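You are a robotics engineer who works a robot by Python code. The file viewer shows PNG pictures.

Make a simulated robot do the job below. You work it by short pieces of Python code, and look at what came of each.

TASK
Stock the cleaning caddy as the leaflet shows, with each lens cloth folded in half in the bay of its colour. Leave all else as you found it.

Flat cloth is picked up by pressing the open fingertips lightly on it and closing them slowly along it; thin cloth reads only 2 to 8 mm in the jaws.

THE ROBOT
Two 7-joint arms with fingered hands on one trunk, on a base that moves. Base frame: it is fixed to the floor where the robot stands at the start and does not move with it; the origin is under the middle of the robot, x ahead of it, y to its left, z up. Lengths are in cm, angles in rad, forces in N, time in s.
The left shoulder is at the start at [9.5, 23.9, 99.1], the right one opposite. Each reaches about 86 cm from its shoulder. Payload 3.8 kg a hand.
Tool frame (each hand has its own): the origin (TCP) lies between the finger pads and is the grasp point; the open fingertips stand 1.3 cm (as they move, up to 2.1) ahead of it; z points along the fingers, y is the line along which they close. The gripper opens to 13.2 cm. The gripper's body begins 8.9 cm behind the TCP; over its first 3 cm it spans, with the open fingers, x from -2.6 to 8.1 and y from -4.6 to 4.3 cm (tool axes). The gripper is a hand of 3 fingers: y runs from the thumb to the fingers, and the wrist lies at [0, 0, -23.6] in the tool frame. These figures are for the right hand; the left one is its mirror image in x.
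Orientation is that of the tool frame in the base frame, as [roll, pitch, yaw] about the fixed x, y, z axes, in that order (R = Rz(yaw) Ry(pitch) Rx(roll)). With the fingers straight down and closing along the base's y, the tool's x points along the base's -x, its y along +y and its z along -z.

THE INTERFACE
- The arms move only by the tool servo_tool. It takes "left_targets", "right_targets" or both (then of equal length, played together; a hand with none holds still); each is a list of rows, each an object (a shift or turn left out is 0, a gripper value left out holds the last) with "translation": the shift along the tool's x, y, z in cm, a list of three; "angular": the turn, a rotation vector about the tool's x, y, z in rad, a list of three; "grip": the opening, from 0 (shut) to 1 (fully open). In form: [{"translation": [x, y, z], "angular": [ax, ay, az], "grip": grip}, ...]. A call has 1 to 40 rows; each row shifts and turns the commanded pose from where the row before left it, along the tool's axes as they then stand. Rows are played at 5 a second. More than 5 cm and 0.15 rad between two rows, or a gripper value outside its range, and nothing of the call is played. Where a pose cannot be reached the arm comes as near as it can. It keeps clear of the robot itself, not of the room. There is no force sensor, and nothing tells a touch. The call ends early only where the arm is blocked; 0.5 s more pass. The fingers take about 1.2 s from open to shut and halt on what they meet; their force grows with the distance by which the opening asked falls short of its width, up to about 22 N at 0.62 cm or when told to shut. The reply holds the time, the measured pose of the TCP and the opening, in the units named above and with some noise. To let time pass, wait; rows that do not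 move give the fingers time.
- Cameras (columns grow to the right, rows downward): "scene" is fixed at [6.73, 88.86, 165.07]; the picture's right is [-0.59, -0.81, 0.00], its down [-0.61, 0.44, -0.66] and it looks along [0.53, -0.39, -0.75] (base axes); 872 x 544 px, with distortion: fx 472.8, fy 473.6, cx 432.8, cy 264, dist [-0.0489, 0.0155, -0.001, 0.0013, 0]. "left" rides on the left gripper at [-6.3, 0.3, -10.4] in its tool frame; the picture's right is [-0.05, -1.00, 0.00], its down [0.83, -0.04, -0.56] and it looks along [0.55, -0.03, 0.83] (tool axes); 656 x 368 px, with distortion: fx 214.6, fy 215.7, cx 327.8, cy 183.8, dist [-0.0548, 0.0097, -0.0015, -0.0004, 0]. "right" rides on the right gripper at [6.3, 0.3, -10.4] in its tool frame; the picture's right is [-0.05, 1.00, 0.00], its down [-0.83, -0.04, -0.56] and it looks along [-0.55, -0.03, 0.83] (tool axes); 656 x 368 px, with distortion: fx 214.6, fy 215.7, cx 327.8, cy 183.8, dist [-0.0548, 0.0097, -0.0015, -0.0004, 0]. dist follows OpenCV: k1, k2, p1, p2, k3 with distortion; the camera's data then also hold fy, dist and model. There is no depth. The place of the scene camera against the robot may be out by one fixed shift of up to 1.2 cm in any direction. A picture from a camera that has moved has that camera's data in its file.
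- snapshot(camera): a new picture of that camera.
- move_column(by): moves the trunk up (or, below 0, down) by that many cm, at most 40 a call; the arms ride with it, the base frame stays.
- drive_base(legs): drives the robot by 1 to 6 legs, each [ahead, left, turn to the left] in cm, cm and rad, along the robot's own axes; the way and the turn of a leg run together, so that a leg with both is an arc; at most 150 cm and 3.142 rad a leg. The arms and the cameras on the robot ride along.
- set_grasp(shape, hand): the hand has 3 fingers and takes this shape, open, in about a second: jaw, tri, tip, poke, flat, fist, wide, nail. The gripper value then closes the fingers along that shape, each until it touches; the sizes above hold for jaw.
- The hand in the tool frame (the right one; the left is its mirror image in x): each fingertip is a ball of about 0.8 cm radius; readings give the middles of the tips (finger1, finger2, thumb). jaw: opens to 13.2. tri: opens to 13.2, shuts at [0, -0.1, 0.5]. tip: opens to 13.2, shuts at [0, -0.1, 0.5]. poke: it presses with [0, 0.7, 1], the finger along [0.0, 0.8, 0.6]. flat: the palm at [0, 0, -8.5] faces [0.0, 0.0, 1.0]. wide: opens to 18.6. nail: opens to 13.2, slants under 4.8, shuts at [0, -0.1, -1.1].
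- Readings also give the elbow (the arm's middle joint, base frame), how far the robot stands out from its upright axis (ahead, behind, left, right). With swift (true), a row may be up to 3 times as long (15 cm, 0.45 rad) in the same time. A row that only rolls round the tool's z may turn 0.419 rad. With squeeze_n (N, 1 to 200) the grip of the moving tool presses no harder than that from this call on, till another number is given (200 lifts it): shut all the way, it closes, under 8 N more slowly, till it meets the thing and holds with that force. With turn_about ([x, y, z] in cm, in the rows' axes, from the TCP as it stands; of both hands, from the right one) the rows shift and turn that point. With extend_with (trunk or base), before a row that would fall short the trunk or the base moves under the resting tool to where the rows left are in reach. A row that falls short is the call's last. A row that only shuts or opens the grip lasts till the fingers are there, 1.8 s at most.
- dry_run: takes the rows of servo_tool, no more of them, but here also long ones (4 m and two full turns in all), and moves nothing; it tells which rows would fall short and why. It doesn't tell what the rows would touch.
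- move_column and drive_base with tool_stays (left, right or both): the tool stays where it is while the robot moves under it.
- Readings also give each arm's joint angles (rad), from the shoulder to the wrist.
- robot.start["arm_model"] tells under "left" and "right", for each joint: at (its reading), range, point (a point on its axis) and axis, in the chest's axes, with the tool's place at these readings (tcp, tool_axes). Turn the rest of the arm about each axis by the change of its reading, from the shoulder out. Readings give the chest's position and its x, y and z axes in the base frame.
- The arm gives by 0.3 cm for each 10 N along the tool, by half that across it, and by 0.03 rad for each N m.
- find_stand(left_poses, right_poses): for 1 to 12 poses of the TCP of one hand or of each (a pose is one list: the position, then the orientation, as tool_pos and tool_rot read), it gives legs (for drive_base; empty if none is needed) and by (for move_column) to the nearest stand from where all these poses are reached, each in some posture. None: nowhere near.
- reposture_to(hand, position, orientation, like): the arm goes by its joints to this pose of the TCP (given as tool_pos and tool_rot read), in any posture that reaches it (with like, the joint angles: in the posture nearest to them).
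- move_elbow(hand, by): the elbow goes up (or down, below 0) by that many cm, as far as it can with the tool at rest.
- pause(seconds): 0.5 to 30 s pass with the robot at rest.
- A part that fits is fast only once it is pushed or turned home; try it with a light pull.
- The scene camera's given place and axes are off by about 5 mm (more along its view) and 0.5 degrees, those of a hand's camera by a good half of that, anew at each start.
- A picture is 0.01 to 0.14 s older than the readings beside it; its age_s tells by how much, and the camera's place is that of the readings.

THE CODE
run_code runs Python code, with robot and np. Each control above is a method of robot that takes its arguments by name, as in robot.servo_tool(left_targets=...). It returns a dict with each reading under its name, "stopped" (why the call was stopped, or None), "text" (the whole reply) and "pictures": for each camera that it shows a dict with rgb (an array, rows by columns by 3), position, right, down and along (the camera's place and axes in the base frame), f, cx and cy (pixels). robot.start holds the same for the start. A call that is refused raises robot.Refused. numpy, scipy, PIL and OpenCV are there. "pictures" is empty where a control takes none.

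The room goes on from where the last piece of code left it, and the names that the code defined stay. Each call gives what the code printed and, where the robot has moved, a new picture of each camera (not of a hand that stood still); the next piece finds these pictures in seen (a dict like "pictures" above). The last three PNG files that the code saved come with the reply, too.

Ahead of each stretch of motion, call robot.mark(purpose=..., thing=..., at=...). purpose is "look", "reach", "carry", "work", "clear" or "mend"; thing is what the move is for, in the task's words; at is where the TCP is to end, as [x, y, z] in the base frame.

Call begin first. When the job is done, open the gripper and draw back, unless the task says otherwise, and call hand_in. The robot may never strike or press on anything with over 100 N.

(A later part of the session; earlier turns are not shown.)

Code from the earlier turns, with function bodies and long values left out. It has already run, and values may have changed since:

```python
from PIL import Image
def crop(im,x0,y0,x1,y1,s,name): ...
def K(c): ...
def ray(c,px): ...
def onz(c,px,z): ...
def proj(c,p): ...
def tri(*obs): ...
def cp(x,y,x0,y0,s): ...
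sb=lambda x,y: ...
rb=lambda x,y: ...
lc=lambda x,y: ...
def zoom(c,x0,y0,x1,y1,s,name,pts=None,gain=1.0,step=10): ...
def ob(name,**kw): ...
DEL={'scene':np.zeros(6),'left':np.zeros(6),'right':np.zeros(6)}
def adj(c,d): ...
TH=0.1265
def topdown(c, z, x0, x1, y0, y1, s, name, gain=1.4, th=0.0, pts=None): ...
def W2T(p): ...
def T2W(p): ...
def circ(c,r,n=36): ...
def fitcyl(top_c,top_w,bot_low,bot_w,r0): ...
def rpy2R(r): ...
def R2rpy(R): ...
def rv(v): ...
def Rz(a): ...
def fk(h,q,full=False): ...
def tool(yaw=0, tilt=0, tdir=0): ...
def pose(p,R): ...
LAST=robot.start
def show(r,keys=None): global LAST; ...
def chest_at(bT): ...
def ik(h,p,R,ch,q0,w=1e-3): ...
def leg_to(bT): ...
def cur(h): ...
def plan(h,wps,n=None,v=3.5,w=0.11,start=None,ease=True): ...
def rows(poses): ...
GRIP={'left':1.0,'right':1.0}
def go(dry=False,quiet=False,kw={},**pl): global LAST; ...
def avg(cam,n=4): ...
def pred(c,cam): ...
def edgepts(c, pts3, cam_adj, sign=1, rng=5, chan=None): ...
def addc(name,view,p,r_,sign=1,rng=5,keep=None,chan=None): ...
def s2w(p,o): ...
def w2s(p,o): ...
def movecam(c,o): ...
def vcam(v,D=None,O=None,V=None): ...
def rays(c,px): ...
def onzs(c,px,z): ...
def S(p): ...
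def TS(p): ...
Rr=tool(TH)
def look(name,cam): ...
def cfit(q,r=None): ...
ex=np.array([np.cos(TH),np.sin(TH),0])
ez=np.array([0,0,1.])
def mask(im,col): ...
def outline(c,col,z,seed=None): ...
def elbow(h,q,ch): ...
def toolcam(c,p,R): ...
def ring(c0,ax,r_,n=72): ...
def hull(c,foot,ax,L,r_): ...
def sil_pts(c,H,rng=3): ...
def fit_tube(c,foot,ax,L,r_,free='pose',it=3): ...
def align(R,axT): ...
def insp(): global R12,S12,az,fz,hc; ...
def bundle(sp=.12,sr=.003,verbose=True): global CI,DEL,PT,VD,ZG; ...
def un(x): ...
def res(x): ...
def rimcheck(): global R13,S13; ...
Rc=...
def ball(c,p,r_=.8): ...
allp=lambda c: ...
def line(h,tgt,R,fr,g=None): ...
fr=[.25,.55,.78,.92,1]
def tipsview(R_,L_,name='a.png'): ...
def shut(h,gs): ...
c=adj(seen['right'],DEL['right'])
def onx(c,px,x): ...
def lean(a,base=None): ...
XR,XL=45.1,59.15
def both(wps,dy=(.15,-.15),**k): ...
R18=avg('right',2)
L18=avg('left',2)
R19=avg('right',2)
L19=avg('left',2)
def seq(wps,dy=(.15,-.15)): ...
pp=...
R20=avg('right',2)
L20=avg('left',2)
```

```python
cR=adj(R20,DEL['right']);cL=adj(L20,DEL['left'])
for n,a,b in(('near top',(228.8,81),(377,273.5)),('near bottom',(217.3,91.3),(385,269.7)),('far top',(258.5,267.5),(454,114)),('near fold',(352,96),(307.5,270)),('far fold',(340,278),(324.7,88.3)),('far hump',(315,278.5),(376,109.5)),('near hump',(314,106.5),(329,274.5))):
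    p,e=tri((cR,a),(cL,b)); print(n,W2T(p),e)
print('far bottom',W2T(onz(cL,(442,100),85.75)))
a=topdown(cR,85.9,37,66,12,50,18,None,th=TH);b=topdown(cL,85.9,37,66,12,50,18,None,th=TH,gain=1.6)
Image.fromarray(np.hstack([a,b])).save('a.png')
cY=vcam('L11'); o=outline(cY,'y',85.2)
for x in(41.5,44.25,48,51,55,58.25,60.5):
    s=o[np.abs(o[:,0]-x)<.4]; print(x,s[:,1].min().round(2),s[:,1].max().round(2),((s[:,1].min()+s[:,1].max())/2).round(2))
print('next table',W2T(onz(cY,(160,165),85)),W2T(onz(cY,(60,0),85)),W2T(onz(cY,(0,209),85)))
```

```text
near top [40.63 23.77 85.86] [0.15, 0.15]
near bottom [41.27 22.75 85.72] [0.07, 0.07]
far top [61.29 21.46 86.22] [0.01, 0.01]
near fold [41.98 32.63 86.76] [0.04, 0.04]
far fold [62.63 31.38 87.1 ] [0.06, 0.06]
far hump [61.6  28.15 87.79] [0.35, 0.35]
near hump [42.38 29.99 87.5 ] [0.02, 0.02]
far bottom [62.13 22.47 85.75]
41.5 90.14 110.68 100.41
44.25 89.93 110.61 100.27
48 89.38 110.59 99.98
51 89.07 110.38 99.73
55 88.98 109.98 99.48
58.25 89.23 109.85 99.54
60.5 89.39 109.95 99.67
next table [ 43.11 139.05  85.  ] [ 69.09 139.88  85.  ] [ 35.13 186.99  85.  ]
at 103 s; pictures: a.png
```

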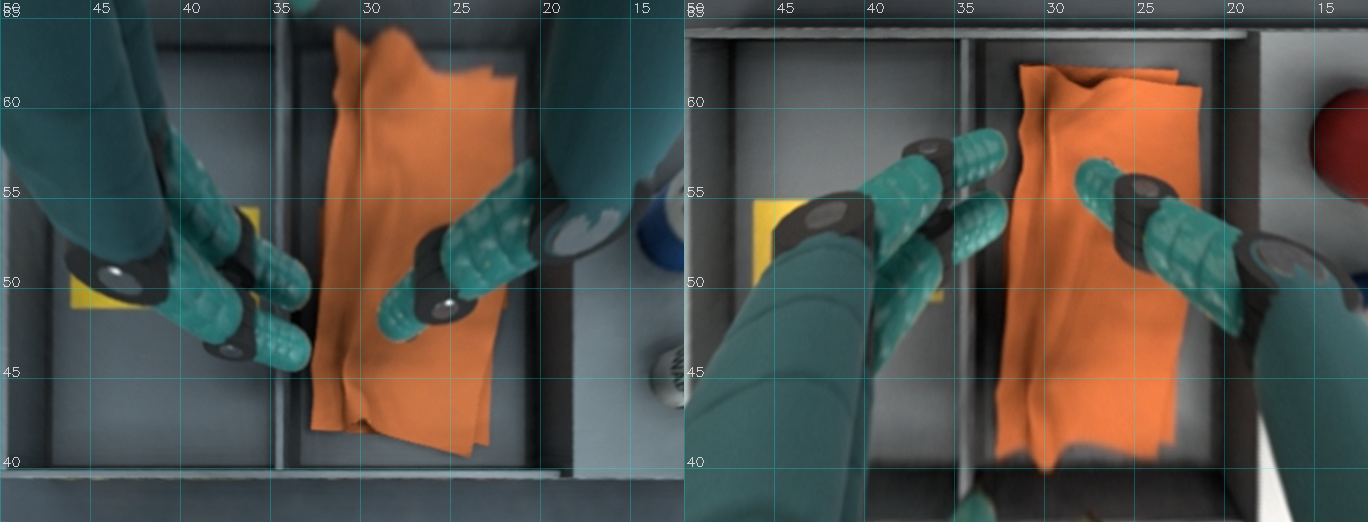

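```python
PR=T2W([44.25,100.3,88.6]);PL=T2W([58.25,99.65,88.6])
robot.mark(purpose='reach',thing='yellow lens cloth',at=[PR[0],PR[1],86.3])
x,y,a=LAST['robot x, y, heading']; bT=W2T([x,y,0]); lg=leg_to((bT[0],91,a-TH)); print(bT,lg)
r=robot.drive_base(legs=[lg]); show(r)
if not r['stopped']:
    a_=plan('right',[(PR,Rc,.30)],v=2.8); b_=plan('left',[(PL,Rc,.30)],n=len(a_)-1)
    go(dry=True,right=a_,left=b_); r=go(right=a_,left=b_)
    R21=avg('right',2);L21=avg('left',2);tipsview(R21,L21)
```

```text
[16.29 33.44  0.  ] [-7.8892952741581, 57.014643623247544, -1.0408340855860843e-17]
t 108.1 stopped: None
left W [47.45 94.66 91.99] T [59.01 87.92 91.99] rot [3.125, 0.001, -3.026] w 2.34 q [1.438, 0.586, -1.157, 1.686, -1.733, 1.651, -0.082] elbow [38.44, 123.0, 114.17] tips [[-1.19, 1.97, 0.48], [1.17, 2.04, 0.48], [0.04, -2.16, 0.45]]
right W [33.57 93.36 92.  ] T [45.08 88.38 92.  ] rot [3.13, -0.006, -3.017] w 2.36 q [1.606, 0.552, -1.374, 2.08, 1.499, -1.47, 0.145] elbow [38.74, 63.94, 118.7] tips [[1.2, 2.03, 0.62], [-1.22, 1.99, 0.49], [0.0, -2.1, 0.49]]
base [4.22, 92.74, -0.011] out [51.7, 28.0, 36.8, 34.5] chest [2.88, 92.39, 118.23] [[0.9911, -0.0135, -0.1325], [0.0137, 0.9999, 0.0004], [0.1325, -0.0022, 0.9912]] [-47.9, 0.2]
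every row is in reach
left fingertips at the last pose, as now bent (base frame): [[46.1, 108.4, 88.1], [43.7, 108.1, 88.1], [45.4, 104.2, 88.2]]
right fingertips at the last pose, as now bent (base frame): [[29.7, 107.0, 88.0], [32.1, 107.3, 88.1], [31.4, 103.1, 88.2]]
t 110.0 stopped: None
left W [ 45.18 106.33  88.65] T [58.23 99.78 88.65] rot [3.127, 0.005, -3.015] w 3.83 q [1.262, 0.911, -1.148, 1.946, -1.768, 1.569, -0.159] elbow [33.85, 133.5, 113.15] tips [[-1.15, 2.8, 0.6], [1.21, 2.83, 0.48], [0.02, -2.89, 0.38]]
right W [ 31.16 105.26  88.52] T [ 44.19 100.49  88.52] rot [3.128, -0.003, -3.015] w 3.91 q [1.632, 0.168, -1.412, 1.758, 1.436, -1.452, 0.206] elbow [38.23, 75.92, 115.66] tips [[1.26, 2.72, 0.55], [-1.19, 2.82, 0.48], [0.02, -2.83, 0.44]]
base [4.21, 92.76, -0.011] out [49.3, 28.0, 47.9, 31.2] chest [2.83, 92.59, 118.25] [[0.9911, -0.0136, -0.1323], [0.0137, 0.9999, 0.0], [0.1322, -0.0018, 0.9912]] [-47.9, 0.2]
at 110 s; pictures: scene, right, left, a.png
```

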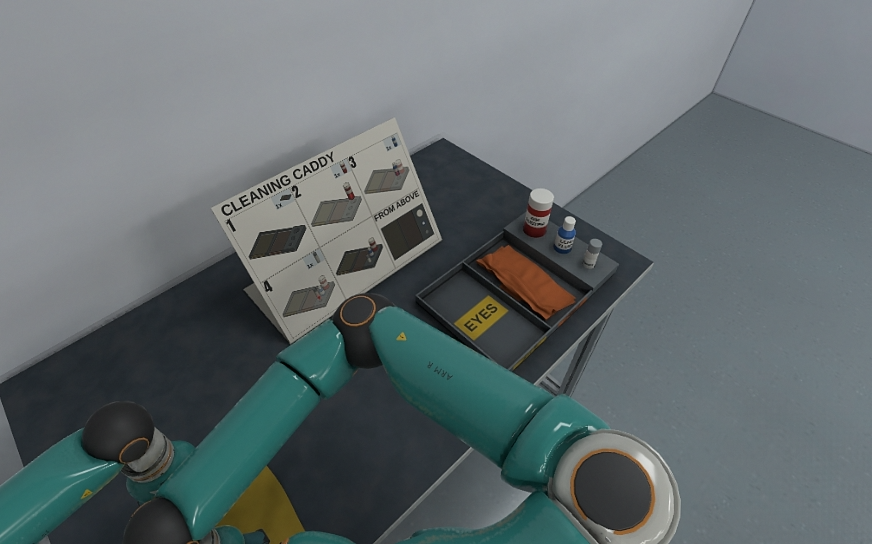

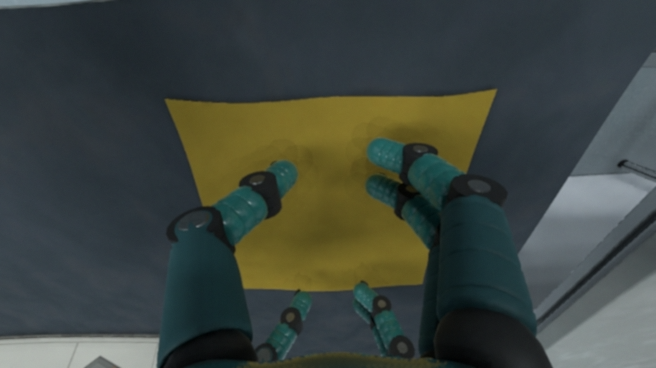

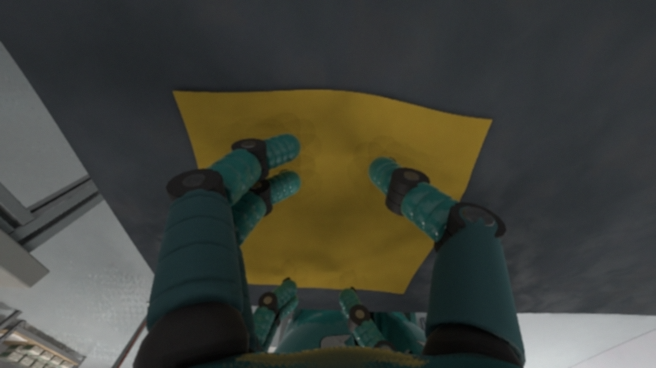

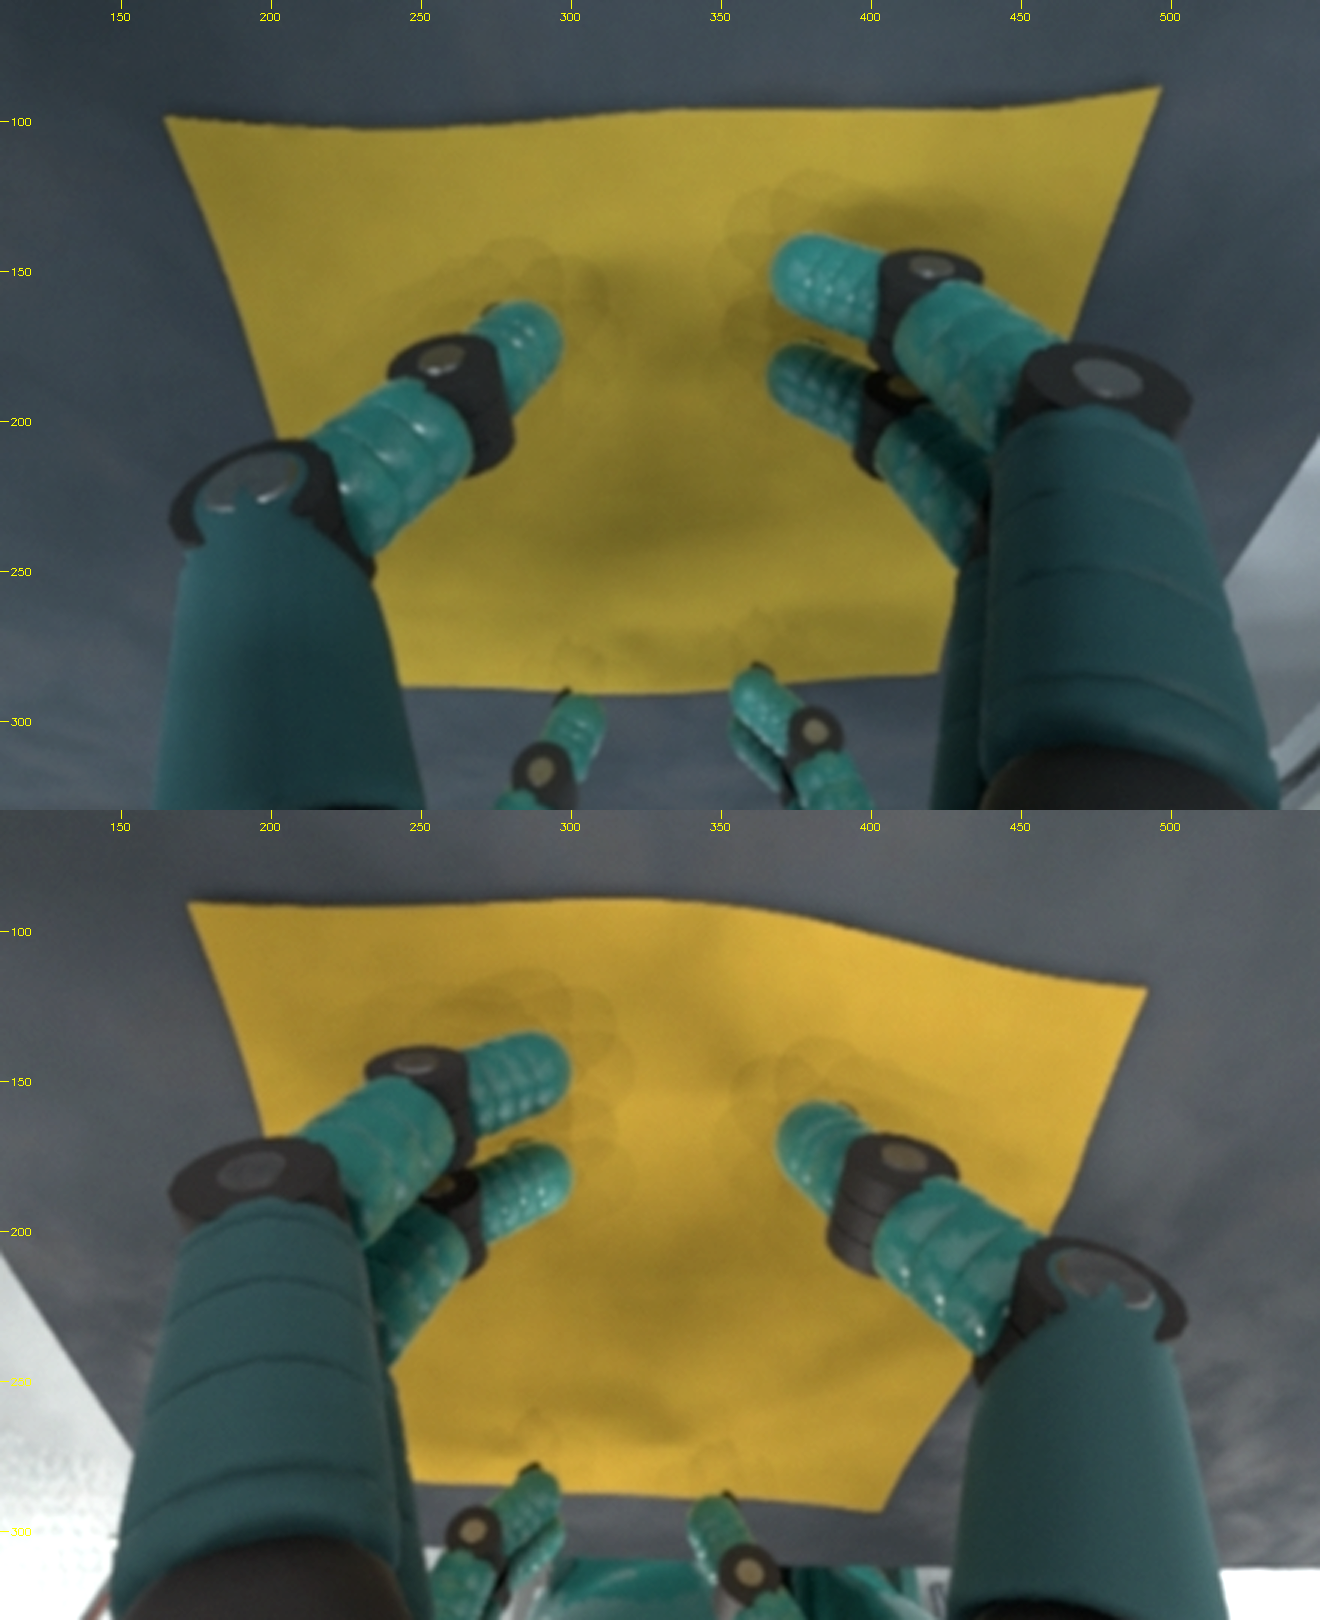

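```python
cR=adj(R21,DEL['right']);cL=adj(L21,DEL['left'])
print(W2T(tri((cR,(164,98)),(cL,(403.5,293.5)))[0]),W2T(tri((cR,(422.3,283.7)),(cL,(172,90.3)))[0]))
n1,n2=W2T(onz(cR,(164,98),85.2)),W2T(onz(cR,(497.3,88.3),85.2));f1,f2=W2T(onz(cL,(492.3,119),85.2)),W2T(onz(cL,(172,90.3),85.2));print(n1,n2,f1,f2)
yn=(n1[1]+n2[1])/2;yf=(f1[1]+f2[1])/2;print(yn,yf)
PR=T2W([44.25,yn-.1,86.24]);PL=T2W([58.25,yf+.05,86.22])
r=go(right=line('right',PR,Rc,fr),left=line('left',PL,Rc,fr))
```

```text
[40.1  90.01 85.19] [ 61.57 110.06  85.19]
[40.1  90.04 85.2 ] [ 40.72 110.85  85.2 ] [60.98 89.34 85.2 ] [ 61.57 110.05  85.2 ]
100.4414539922964 99.69406427420265
t 111.3 stopped: None
left W [ 45.24 106.28  86.43] T [58.29 99.72 86.43] rot [3.125, 0.001, -3.017] w 3.9 q [1.23, 0.89, -1.175, 1.92, -1.806, 1.541, -0.171] elbow [33.98, 133.62, 112.26] tips [[-1.15, 2.8, 0.6], [1.21, 2.83, 0.48], [-0.04, -2.83, 0.44]]
right W [ 31.18 105.17  86.38] T [ 44.2  100.4   86.38] rot [3.121, 0.004, -3.018] w 3.98 q [1.597, 0.161, -1.449, 1.749, 1.389, -1.422, 0.206] elbow [37.94, 75.61, 114.57] tips [[1.26, 2.72, 0.55], [-1.19, 2.82, 0.48], [0.02, -2.83, 0.44]]
base [4.21, 92.76, -0.011] out [49.3, 28.0, 47.5, 31.2] chest [2.78, 92.43, 118.26] [[0.9914, -0.0135, -0.1304], [0.0136, 0.9999, 0.0002], [0.1303, -0.002, 0.9915]] [-47.9, 0.2]
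at 111 s; pictures: scene, right, left
```

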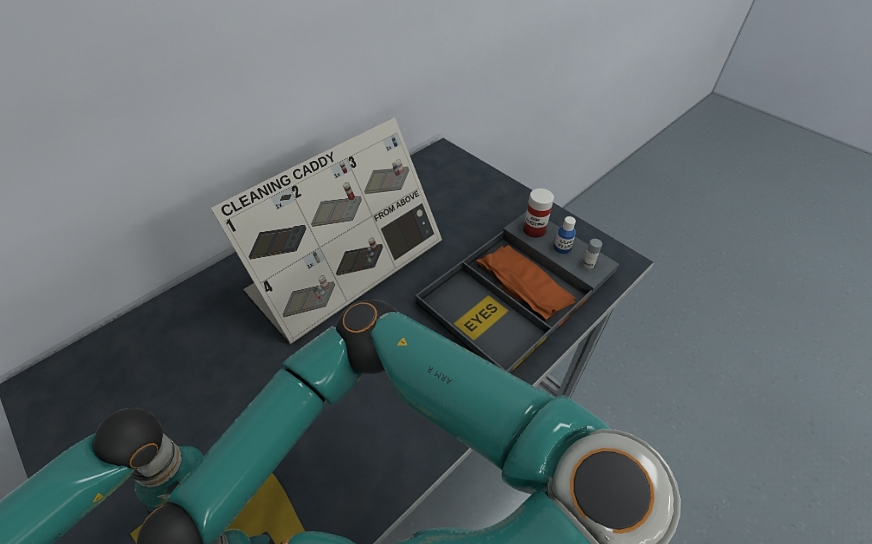

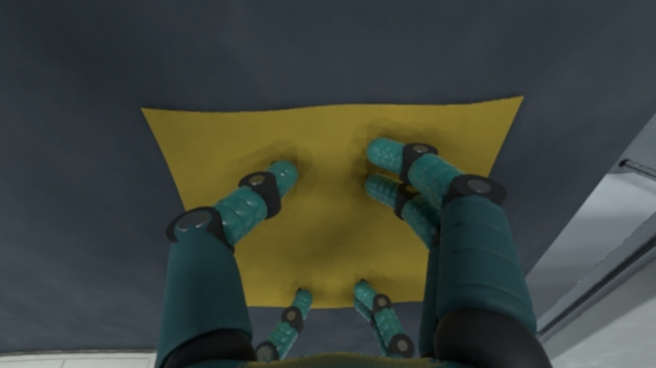

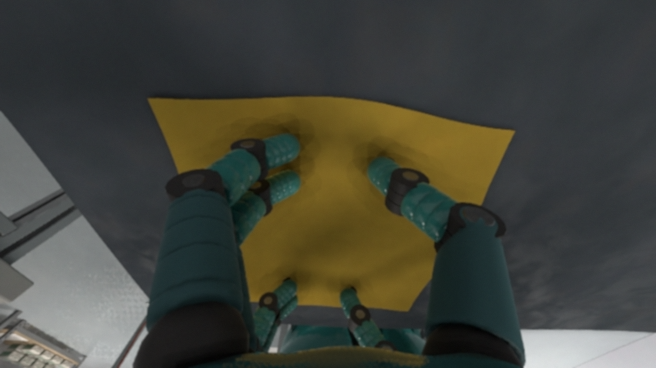

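```python
gs=list(np.linspace(.30,0,9)[1:])
robot.mark(purpose='work',thing='yellow lens cloth',at=PR.tolist())
r=go(right=shut('right',gs),left=shut('left',gs))
R22=avg('right',2);L22=avg('left',2);tipsview(R22,L22)
```

```text
t 115.1 stopped: None
left W [ 45.19 106.29  86.42] T [58.24 99.74 86.42] rot [3.12, -0.002, -3.017] w 0.05 q [1.23, 0.888, -1.176, 1.918, -1.808, 1.545, -0.169] elbow [33.98, 133.62, 112.26] tips [[-1.2, 0.36, 0.27], [1.19, 0.21, 0.25], [-0.04, -0.02, 0.04]]
right W [ 31.22 105.21  86.55] T [ 44.24 100.43  86.55] rot [3.117, 0.004, -3.017] w 0.0 q [1.599, 0.162, -1.447, 1.749, 1.389, -1.419, 0.204] elbow [37.94, 75.61, 114.57] tips [[1.18, 0.42, 0.63], [-1.15, 0.51, 0.63], [0.0, -0.46, 0.46]]
base [4.21, 92.76, -0.011] out [49.3, 28.0, 47.5, 31.1] chest [2.83, 92.47, 118.25] [[0.9912, -0.0135, -0.1314], [0.0136, 0.9999, -0.0001], [0.1314, -0.0017, 0.9913]] [-47.9, 0.2]
at 115 s; pictures: scene, right, left, a.png
```

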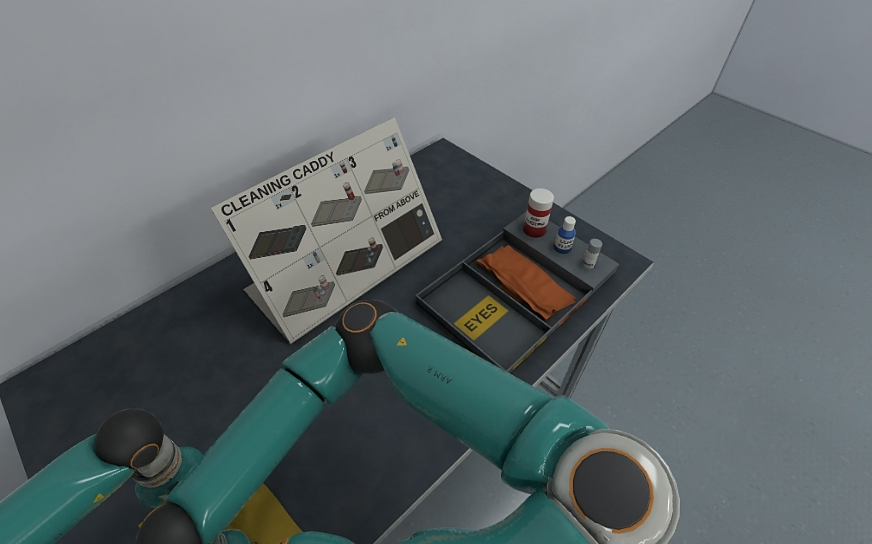

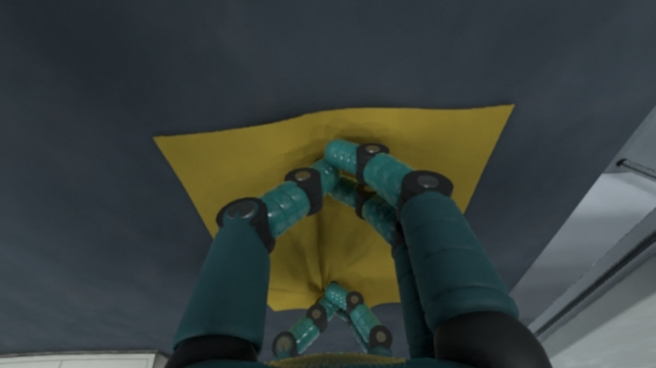

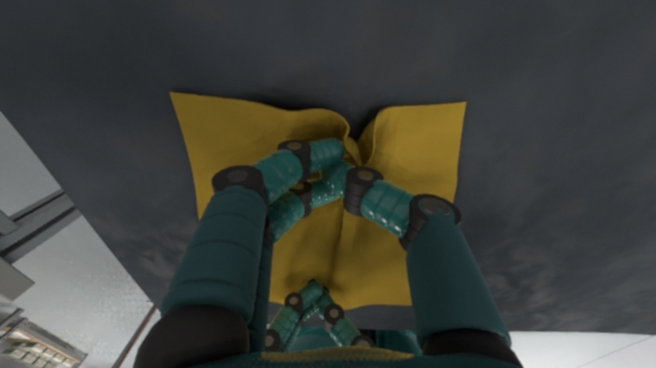

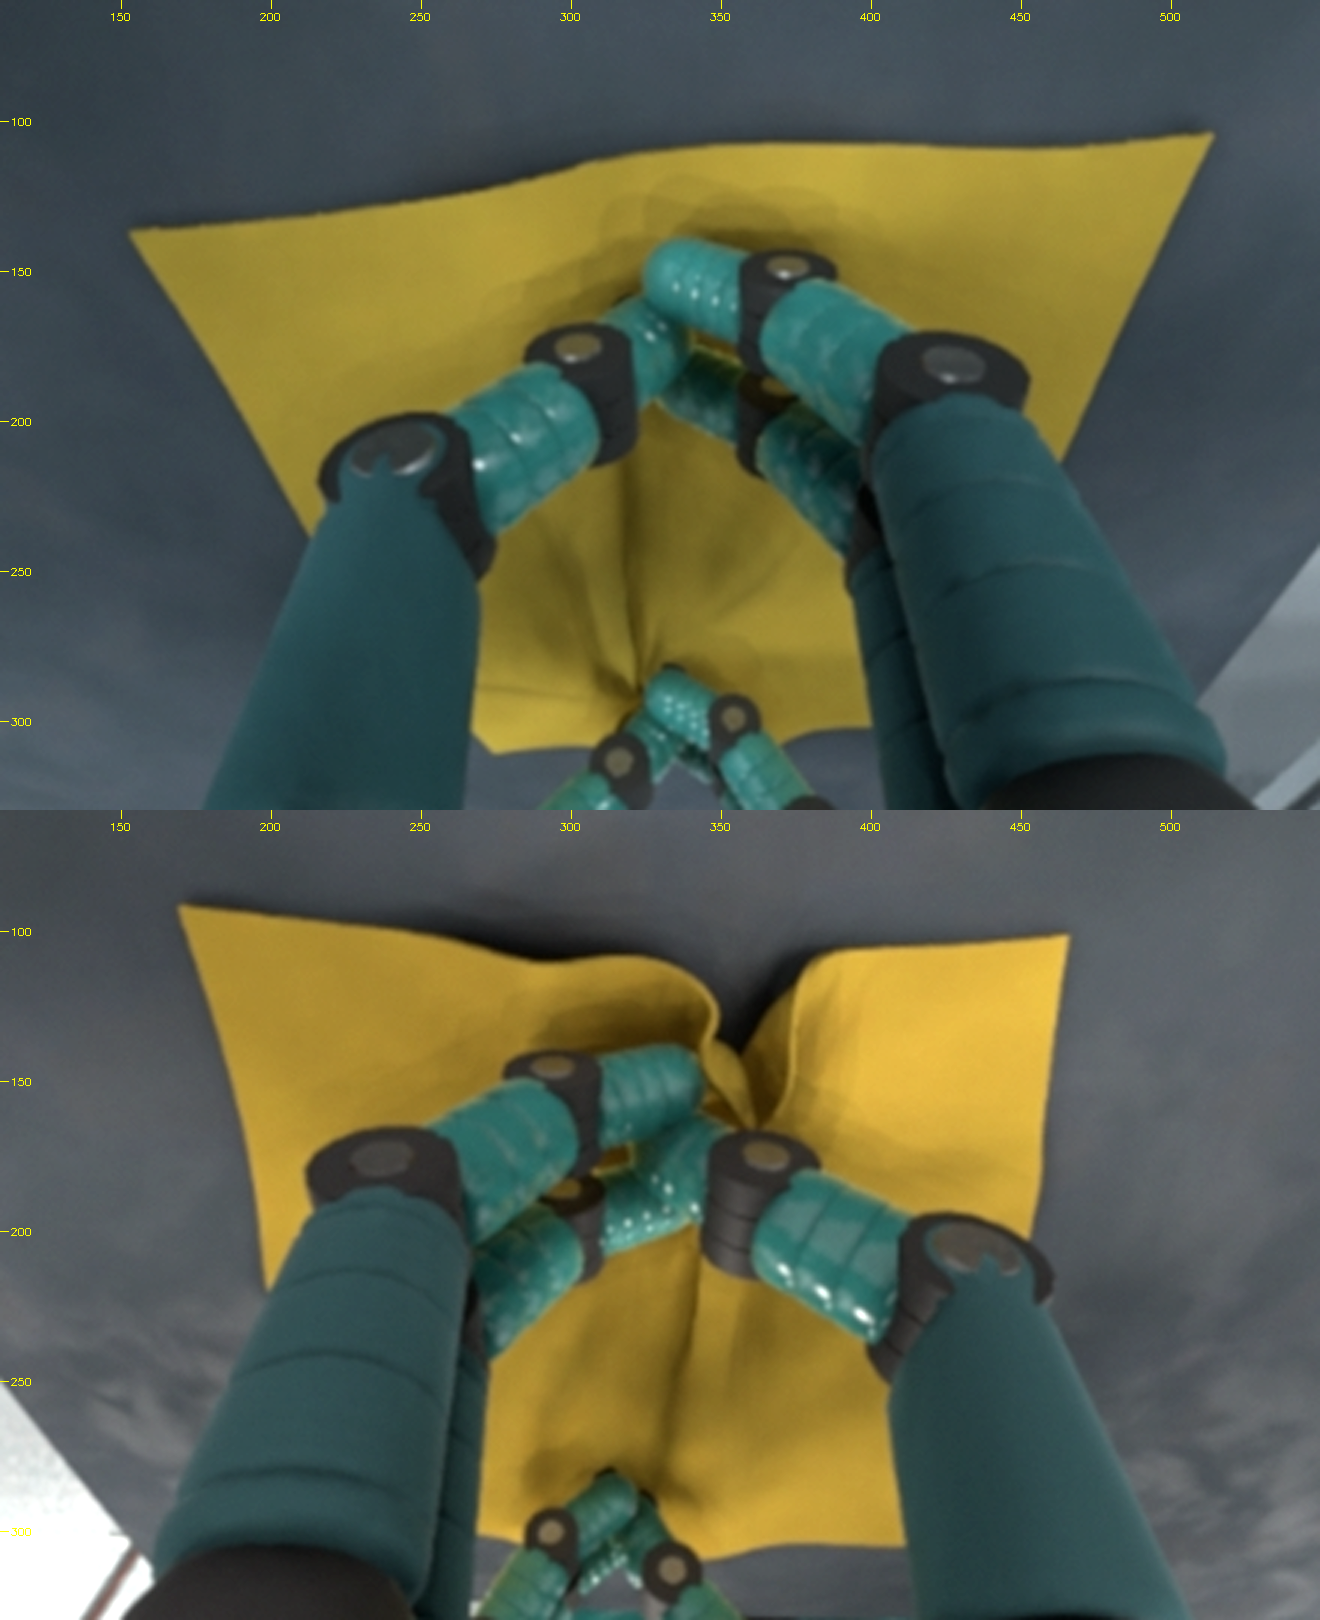

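```python
robot.mark(purpose='mend',thing='yellow lens cloth',at=PR.tolist())
def up(h,steps):
    p0,R0_=cur(h); return [(p0,R0_,GRIP[h])]+[(p0+dz*ez,R0_,g) for dz,g in steps]
r=go(right=up('right',[(.5,0),(1.0,.08),(1.4,.22),(1.6,.36)]),left=up('left',[(.2,.08),(.6,.18),(1.2,.28),(1.7,.36)]))
R23=avg('right',2);L23=avg('left',2);tipsview(R23,L23)
```

```text
t 116.4 stopped: None
left W [ 45.16 106.2   87.87] T [58.2  99.65 87.87] rot [3.122, -0.002, -3.017] w 4.53 q [1.255, 0.897, -1.159, 1.932, -1.778, 1.567, -0.162] elbow [34.23, 133.54, 112.84] tips [[-1.21, 3.15, 0.6], [1.23, 3.12, 0.47], [-0.02, -3.39, 0.51]]
right W [ 31.22 105.03  88.  ] T [ 44.22 100.25  88.  ] rot [3.12, 0.005, -3.017] w 4.07 q [1.618, 0.171, -1.421, 1.765, 1.414, -1.443, 0.211] elbow [38.16, 75.49, 115.24] tips [[1.2, 2.8, 0.55], [-1.16, 2.89, 0.62], [-0.06, -3.04, 0.4]]
base [4.21, 92.76, -0.011] out [49.3, 28.0, 47.6, 31.1] chest [2.88, 92.61, 118.21] [[0.9911, -0.0135, -0.1323], [0.0137, 0.9999, 0.0], [0.1323, -0.0018, 0.9912]] [-47.9, 0.2]
at 117 s; pictures: scene, right, left, a.png
```

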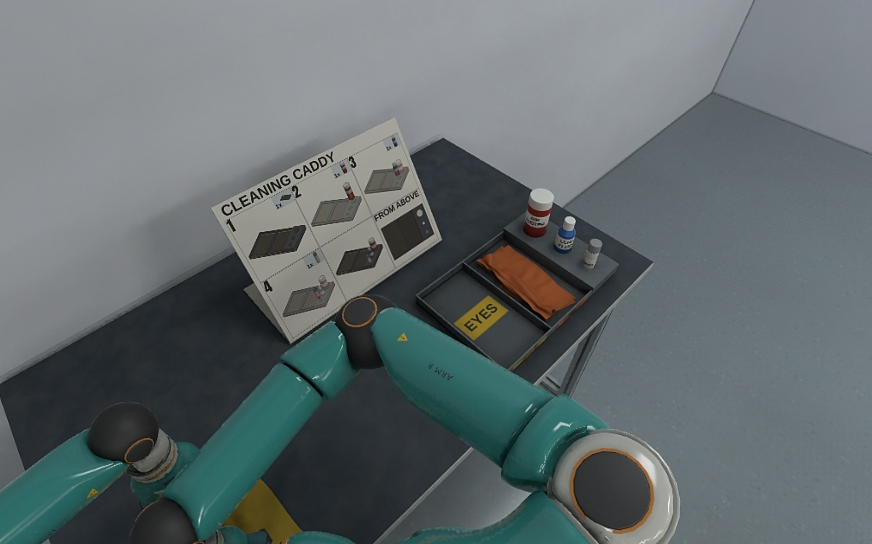

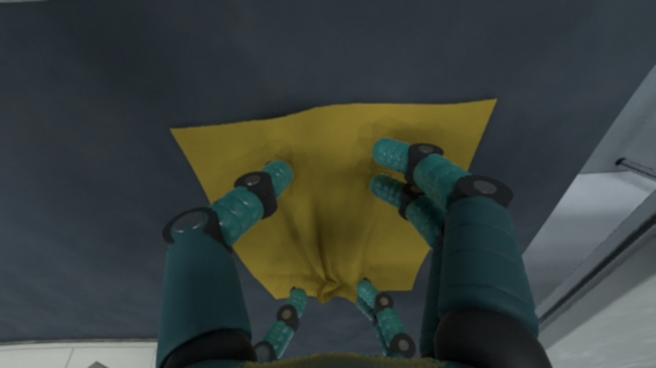

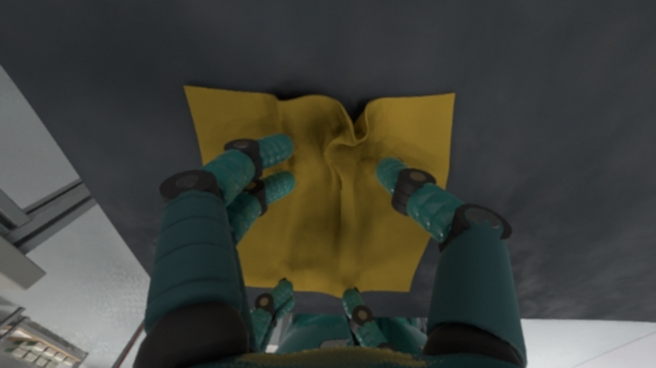

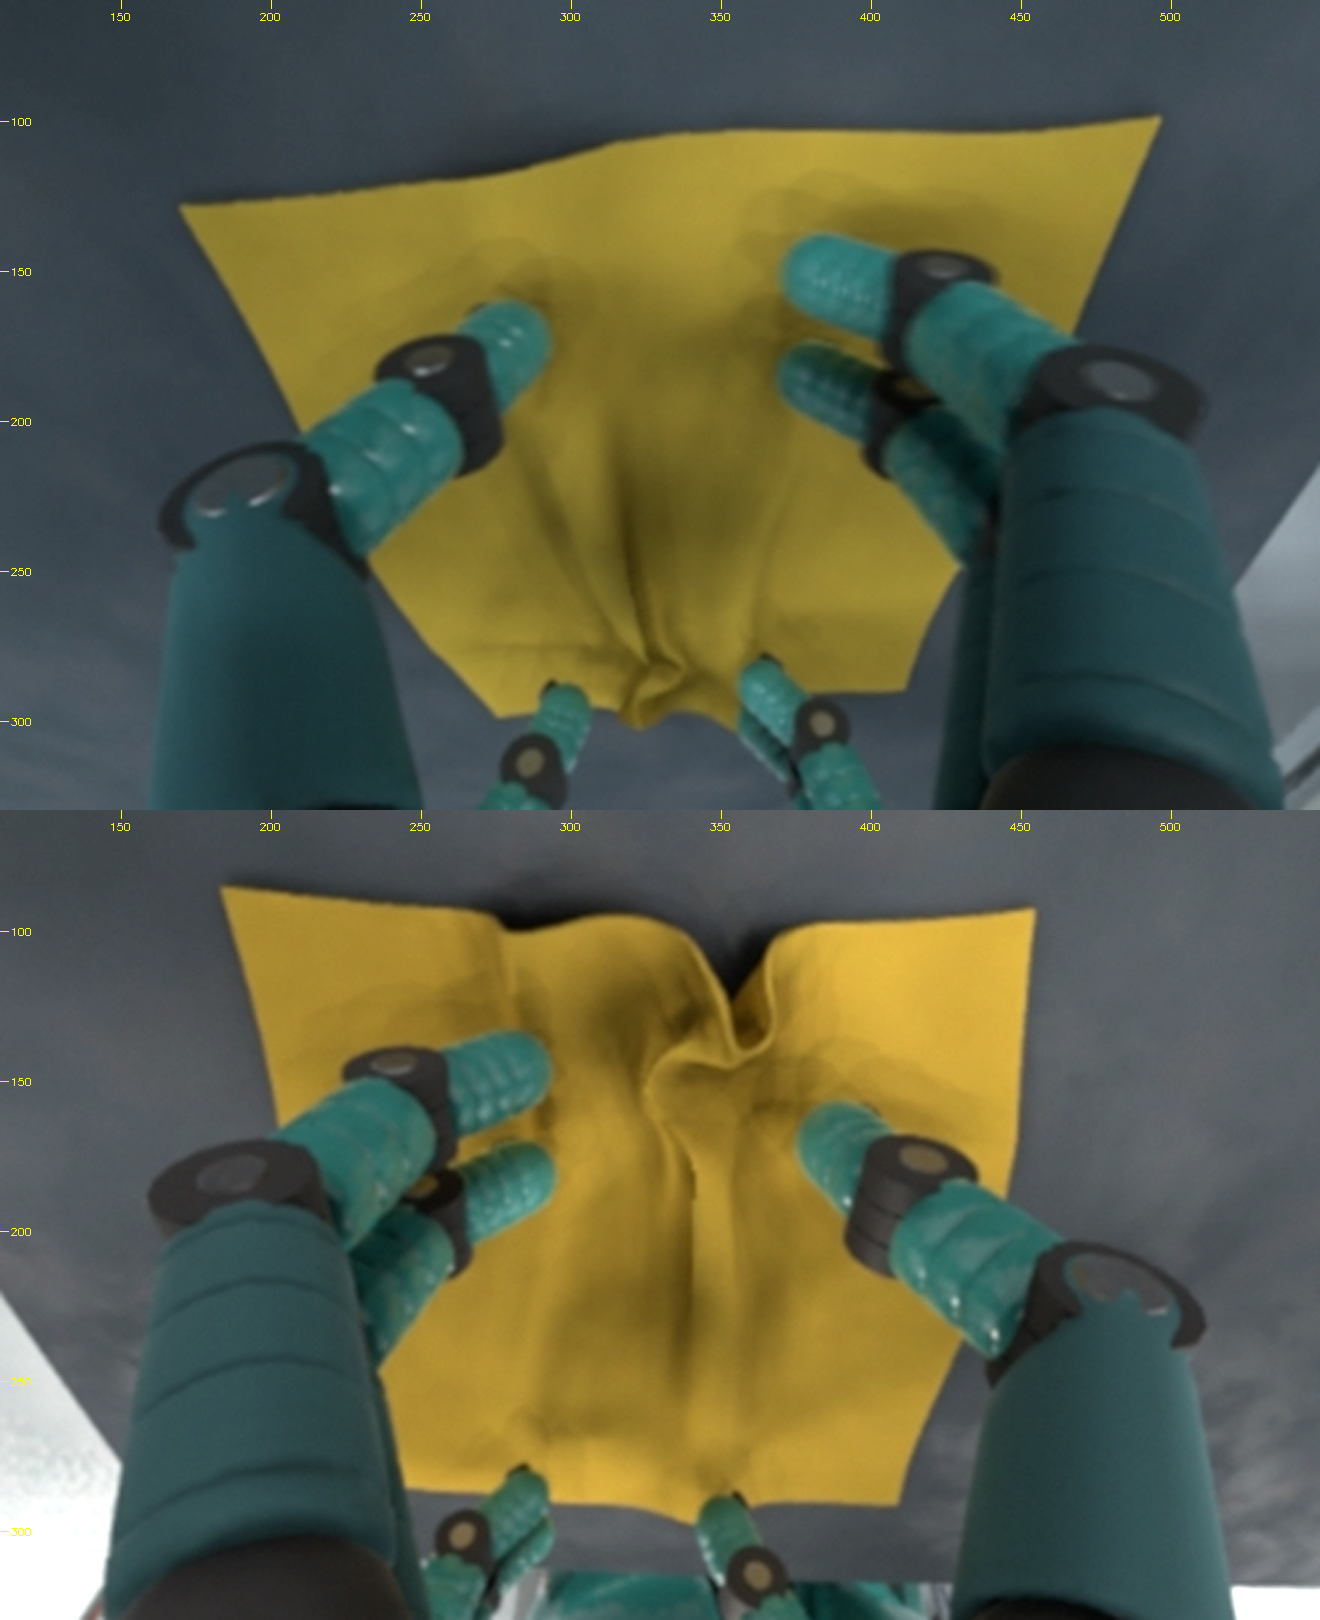

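```python
cR=adj(R23,DEL['right']);cL=adj(L23,DEL['left'])
a=topdown(cR,85.2,37,66,86,114,24,None,th=TH);b=topdown(cL,85.2,37,66,86,114,24,None,th=TH,gain=1.6)
Image.fromarray(np.hstack([a,b])).save('a.png')
n1,n2=W2T(onz(cR,(169.5,128),85.2)),W2T(onz(cR,(497,98),85.2));f1,f2=W2T(onz(cL,(455,92.3),85.2)),W2T(onz(cL,(183,84.7),85.2));print(n1,n2,f1,f2)
print('ruck',W2T(tri((cR,(323,303)),(cL,(357,141)))[0]),W2T(tri((cR,(338,282)),(cL,(325,153)))[0]))
r=robot.snapshot(camera='scene'); show(r)
```

```text
[41.84 89.94 85.2 ] [ 41.17 110.44  85.2 ] [62.57 92.78 85.2 ] [ 62.08 108.8   85.2 ]
ruck [59.97 98.49 87.17] [ 58.46 100.2   85.82]
t None stopped: None
Traceback (most recent call last):
  File "code62", line 7, in <module>
    r=robot.snapshot(camera='scene'); show(r)
                                      ~~~~^^^
  File "code10", line 8, in show
    print(h,'W',np.array(r[h+'_tool_pos']),'T',W2T(r[h+'_tool_pos']),'rot',np.round(r[h+'_tool_rot'],3).tolist(),'w',r[h+'_width'],'q',r[h+'_joint angles'],'elbow',r[h+'_elbow'],'tips',r[h+'_fingertips'])
                         ~^^^^^^^^^^^^^^^
KeyError: 'left_tool_pos'
at 117 s; pictures: a.png
```

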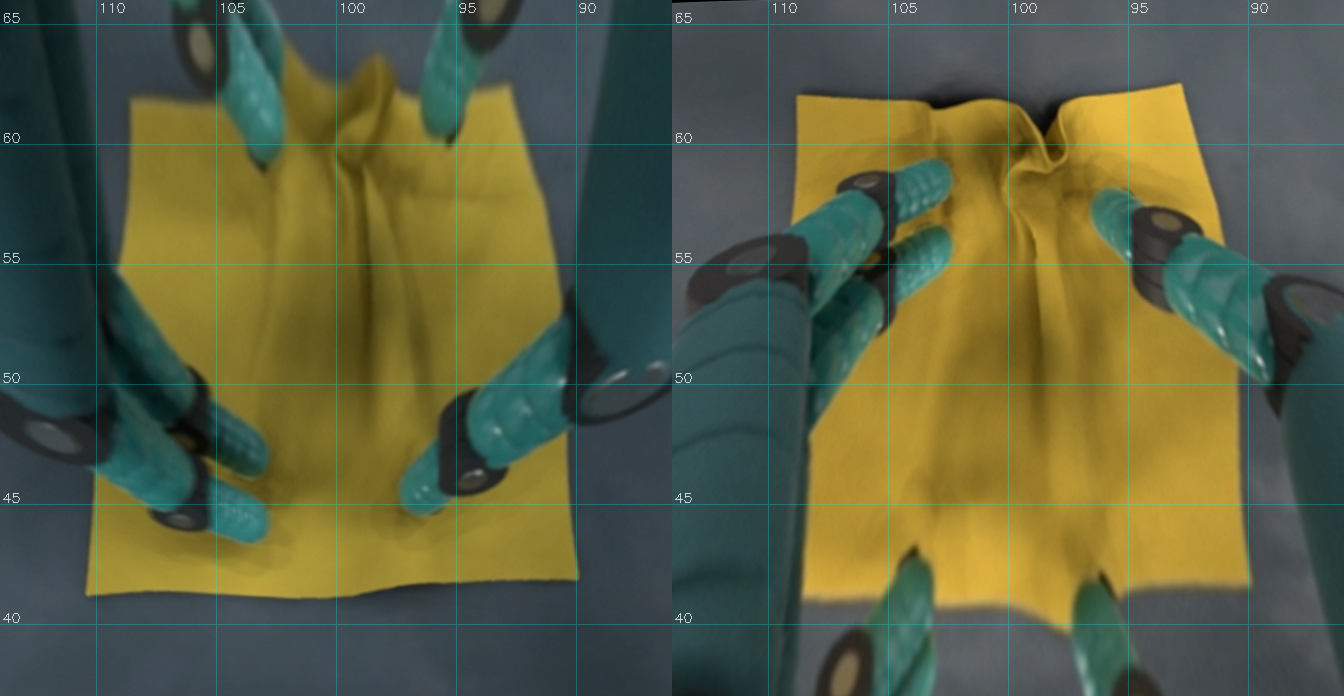

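```python
LAST=robot.pause(seconds=0.5) if False else LAST
LAST={'left_tool_pos':[45.16,106.2,87.87],'left_tool_rot':[3.122,-0.002,-3.017],'right_tool_pos':[31.22,105.03,88.0],'right_tool_rot':[3.12,0.005,-3.017]}
def show(r):
    global LAST
    if 'left_tool_pos' not in r: return
    LAST=r; print('t',r.get('clock'),'stopped:',r['stopped'])
    for h in('left','right'): print(h,'T',W2T(r[h+'_tool_pos']),'rot',np.round(r[h+'_tool_rot'],3).tolist(),'w',r[h+'_width'],'tips',r[h+'_fingertips'])
    print('base',r['robot x, y, heading'])
Rc2=Rr@rv([-0.012,0,0])
PR=T2W([44.8,100.2,86.22]);PL=T2W([58.7,100.2,86.22])
a_=line('right',PR,Rc2,[.15,.35,.6,.85,1]);b_=line('left',PL,Rc2,[.15,.35,.6,.85,1])
for pl,tg,g in((a_,PR,.41),(b_,PL,.28)):
    for i in range(1,len(pl)): pl[i]=(np.r_[tg[:2],pl[i][0][2]] if i>1 else pl[i][0]*[.5,.5,1]+np.r_[tg[:2]*.5,0],pl[i][1],g)
r=go(right=a_,left=b_)
R24=avg('right',2);L24=avg('left',2)
r=go(right=shut('right',[.383,.356,.329,.302,.275,.25]),left=shut('left',[.28,.28,.28,.253,.226,.2]))
R25=avg('right',2);L25=avg('left',2);tipsview(R24,L24,'a.png');tipsview(R25,L25,'b.png')
```

```text
t 117.9 stopped: None
left T [ 58.63 100.28  86.5 ] rot [3.133, -0.001, -3.018] w 3.69 tips [[-1.26, 2.58, 0.49], [1.16, 2.56, 0.55], [-0.02, -2.78, 0.43]]
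right T [ 44.84 100.23  86.47] rot [3.132, -0.005, -3.008] w 5.37 tips [[1.25, 3.47, 0.43], [-1.15, 3.57, 0.49], [0.08, -3.66, 0.42]]
base [4.21, 92.76, -0.011]
t 122.3 stopped: None
left T [ 58.65 100.35  86.33] rot [3.131, -0.001, -3.018] w 2.11 tips [[-1.21, 1.58, 0.44], [1.26, 1.51, 0.39], [0.02, -1.4, 0.2]]
right T [ 44.82 100.26  86.25] rot [3.129, -0.003, -3.007] w 2.27 tips [[1.16, 1.55, 0.26], [-1.18, 1.77, 0.27], [-0.01, -1.34, 0.19]]
base [4.21, 92.76, -0.011]
at 122 s; pictures: scene, right, left, a.png, b.png
```

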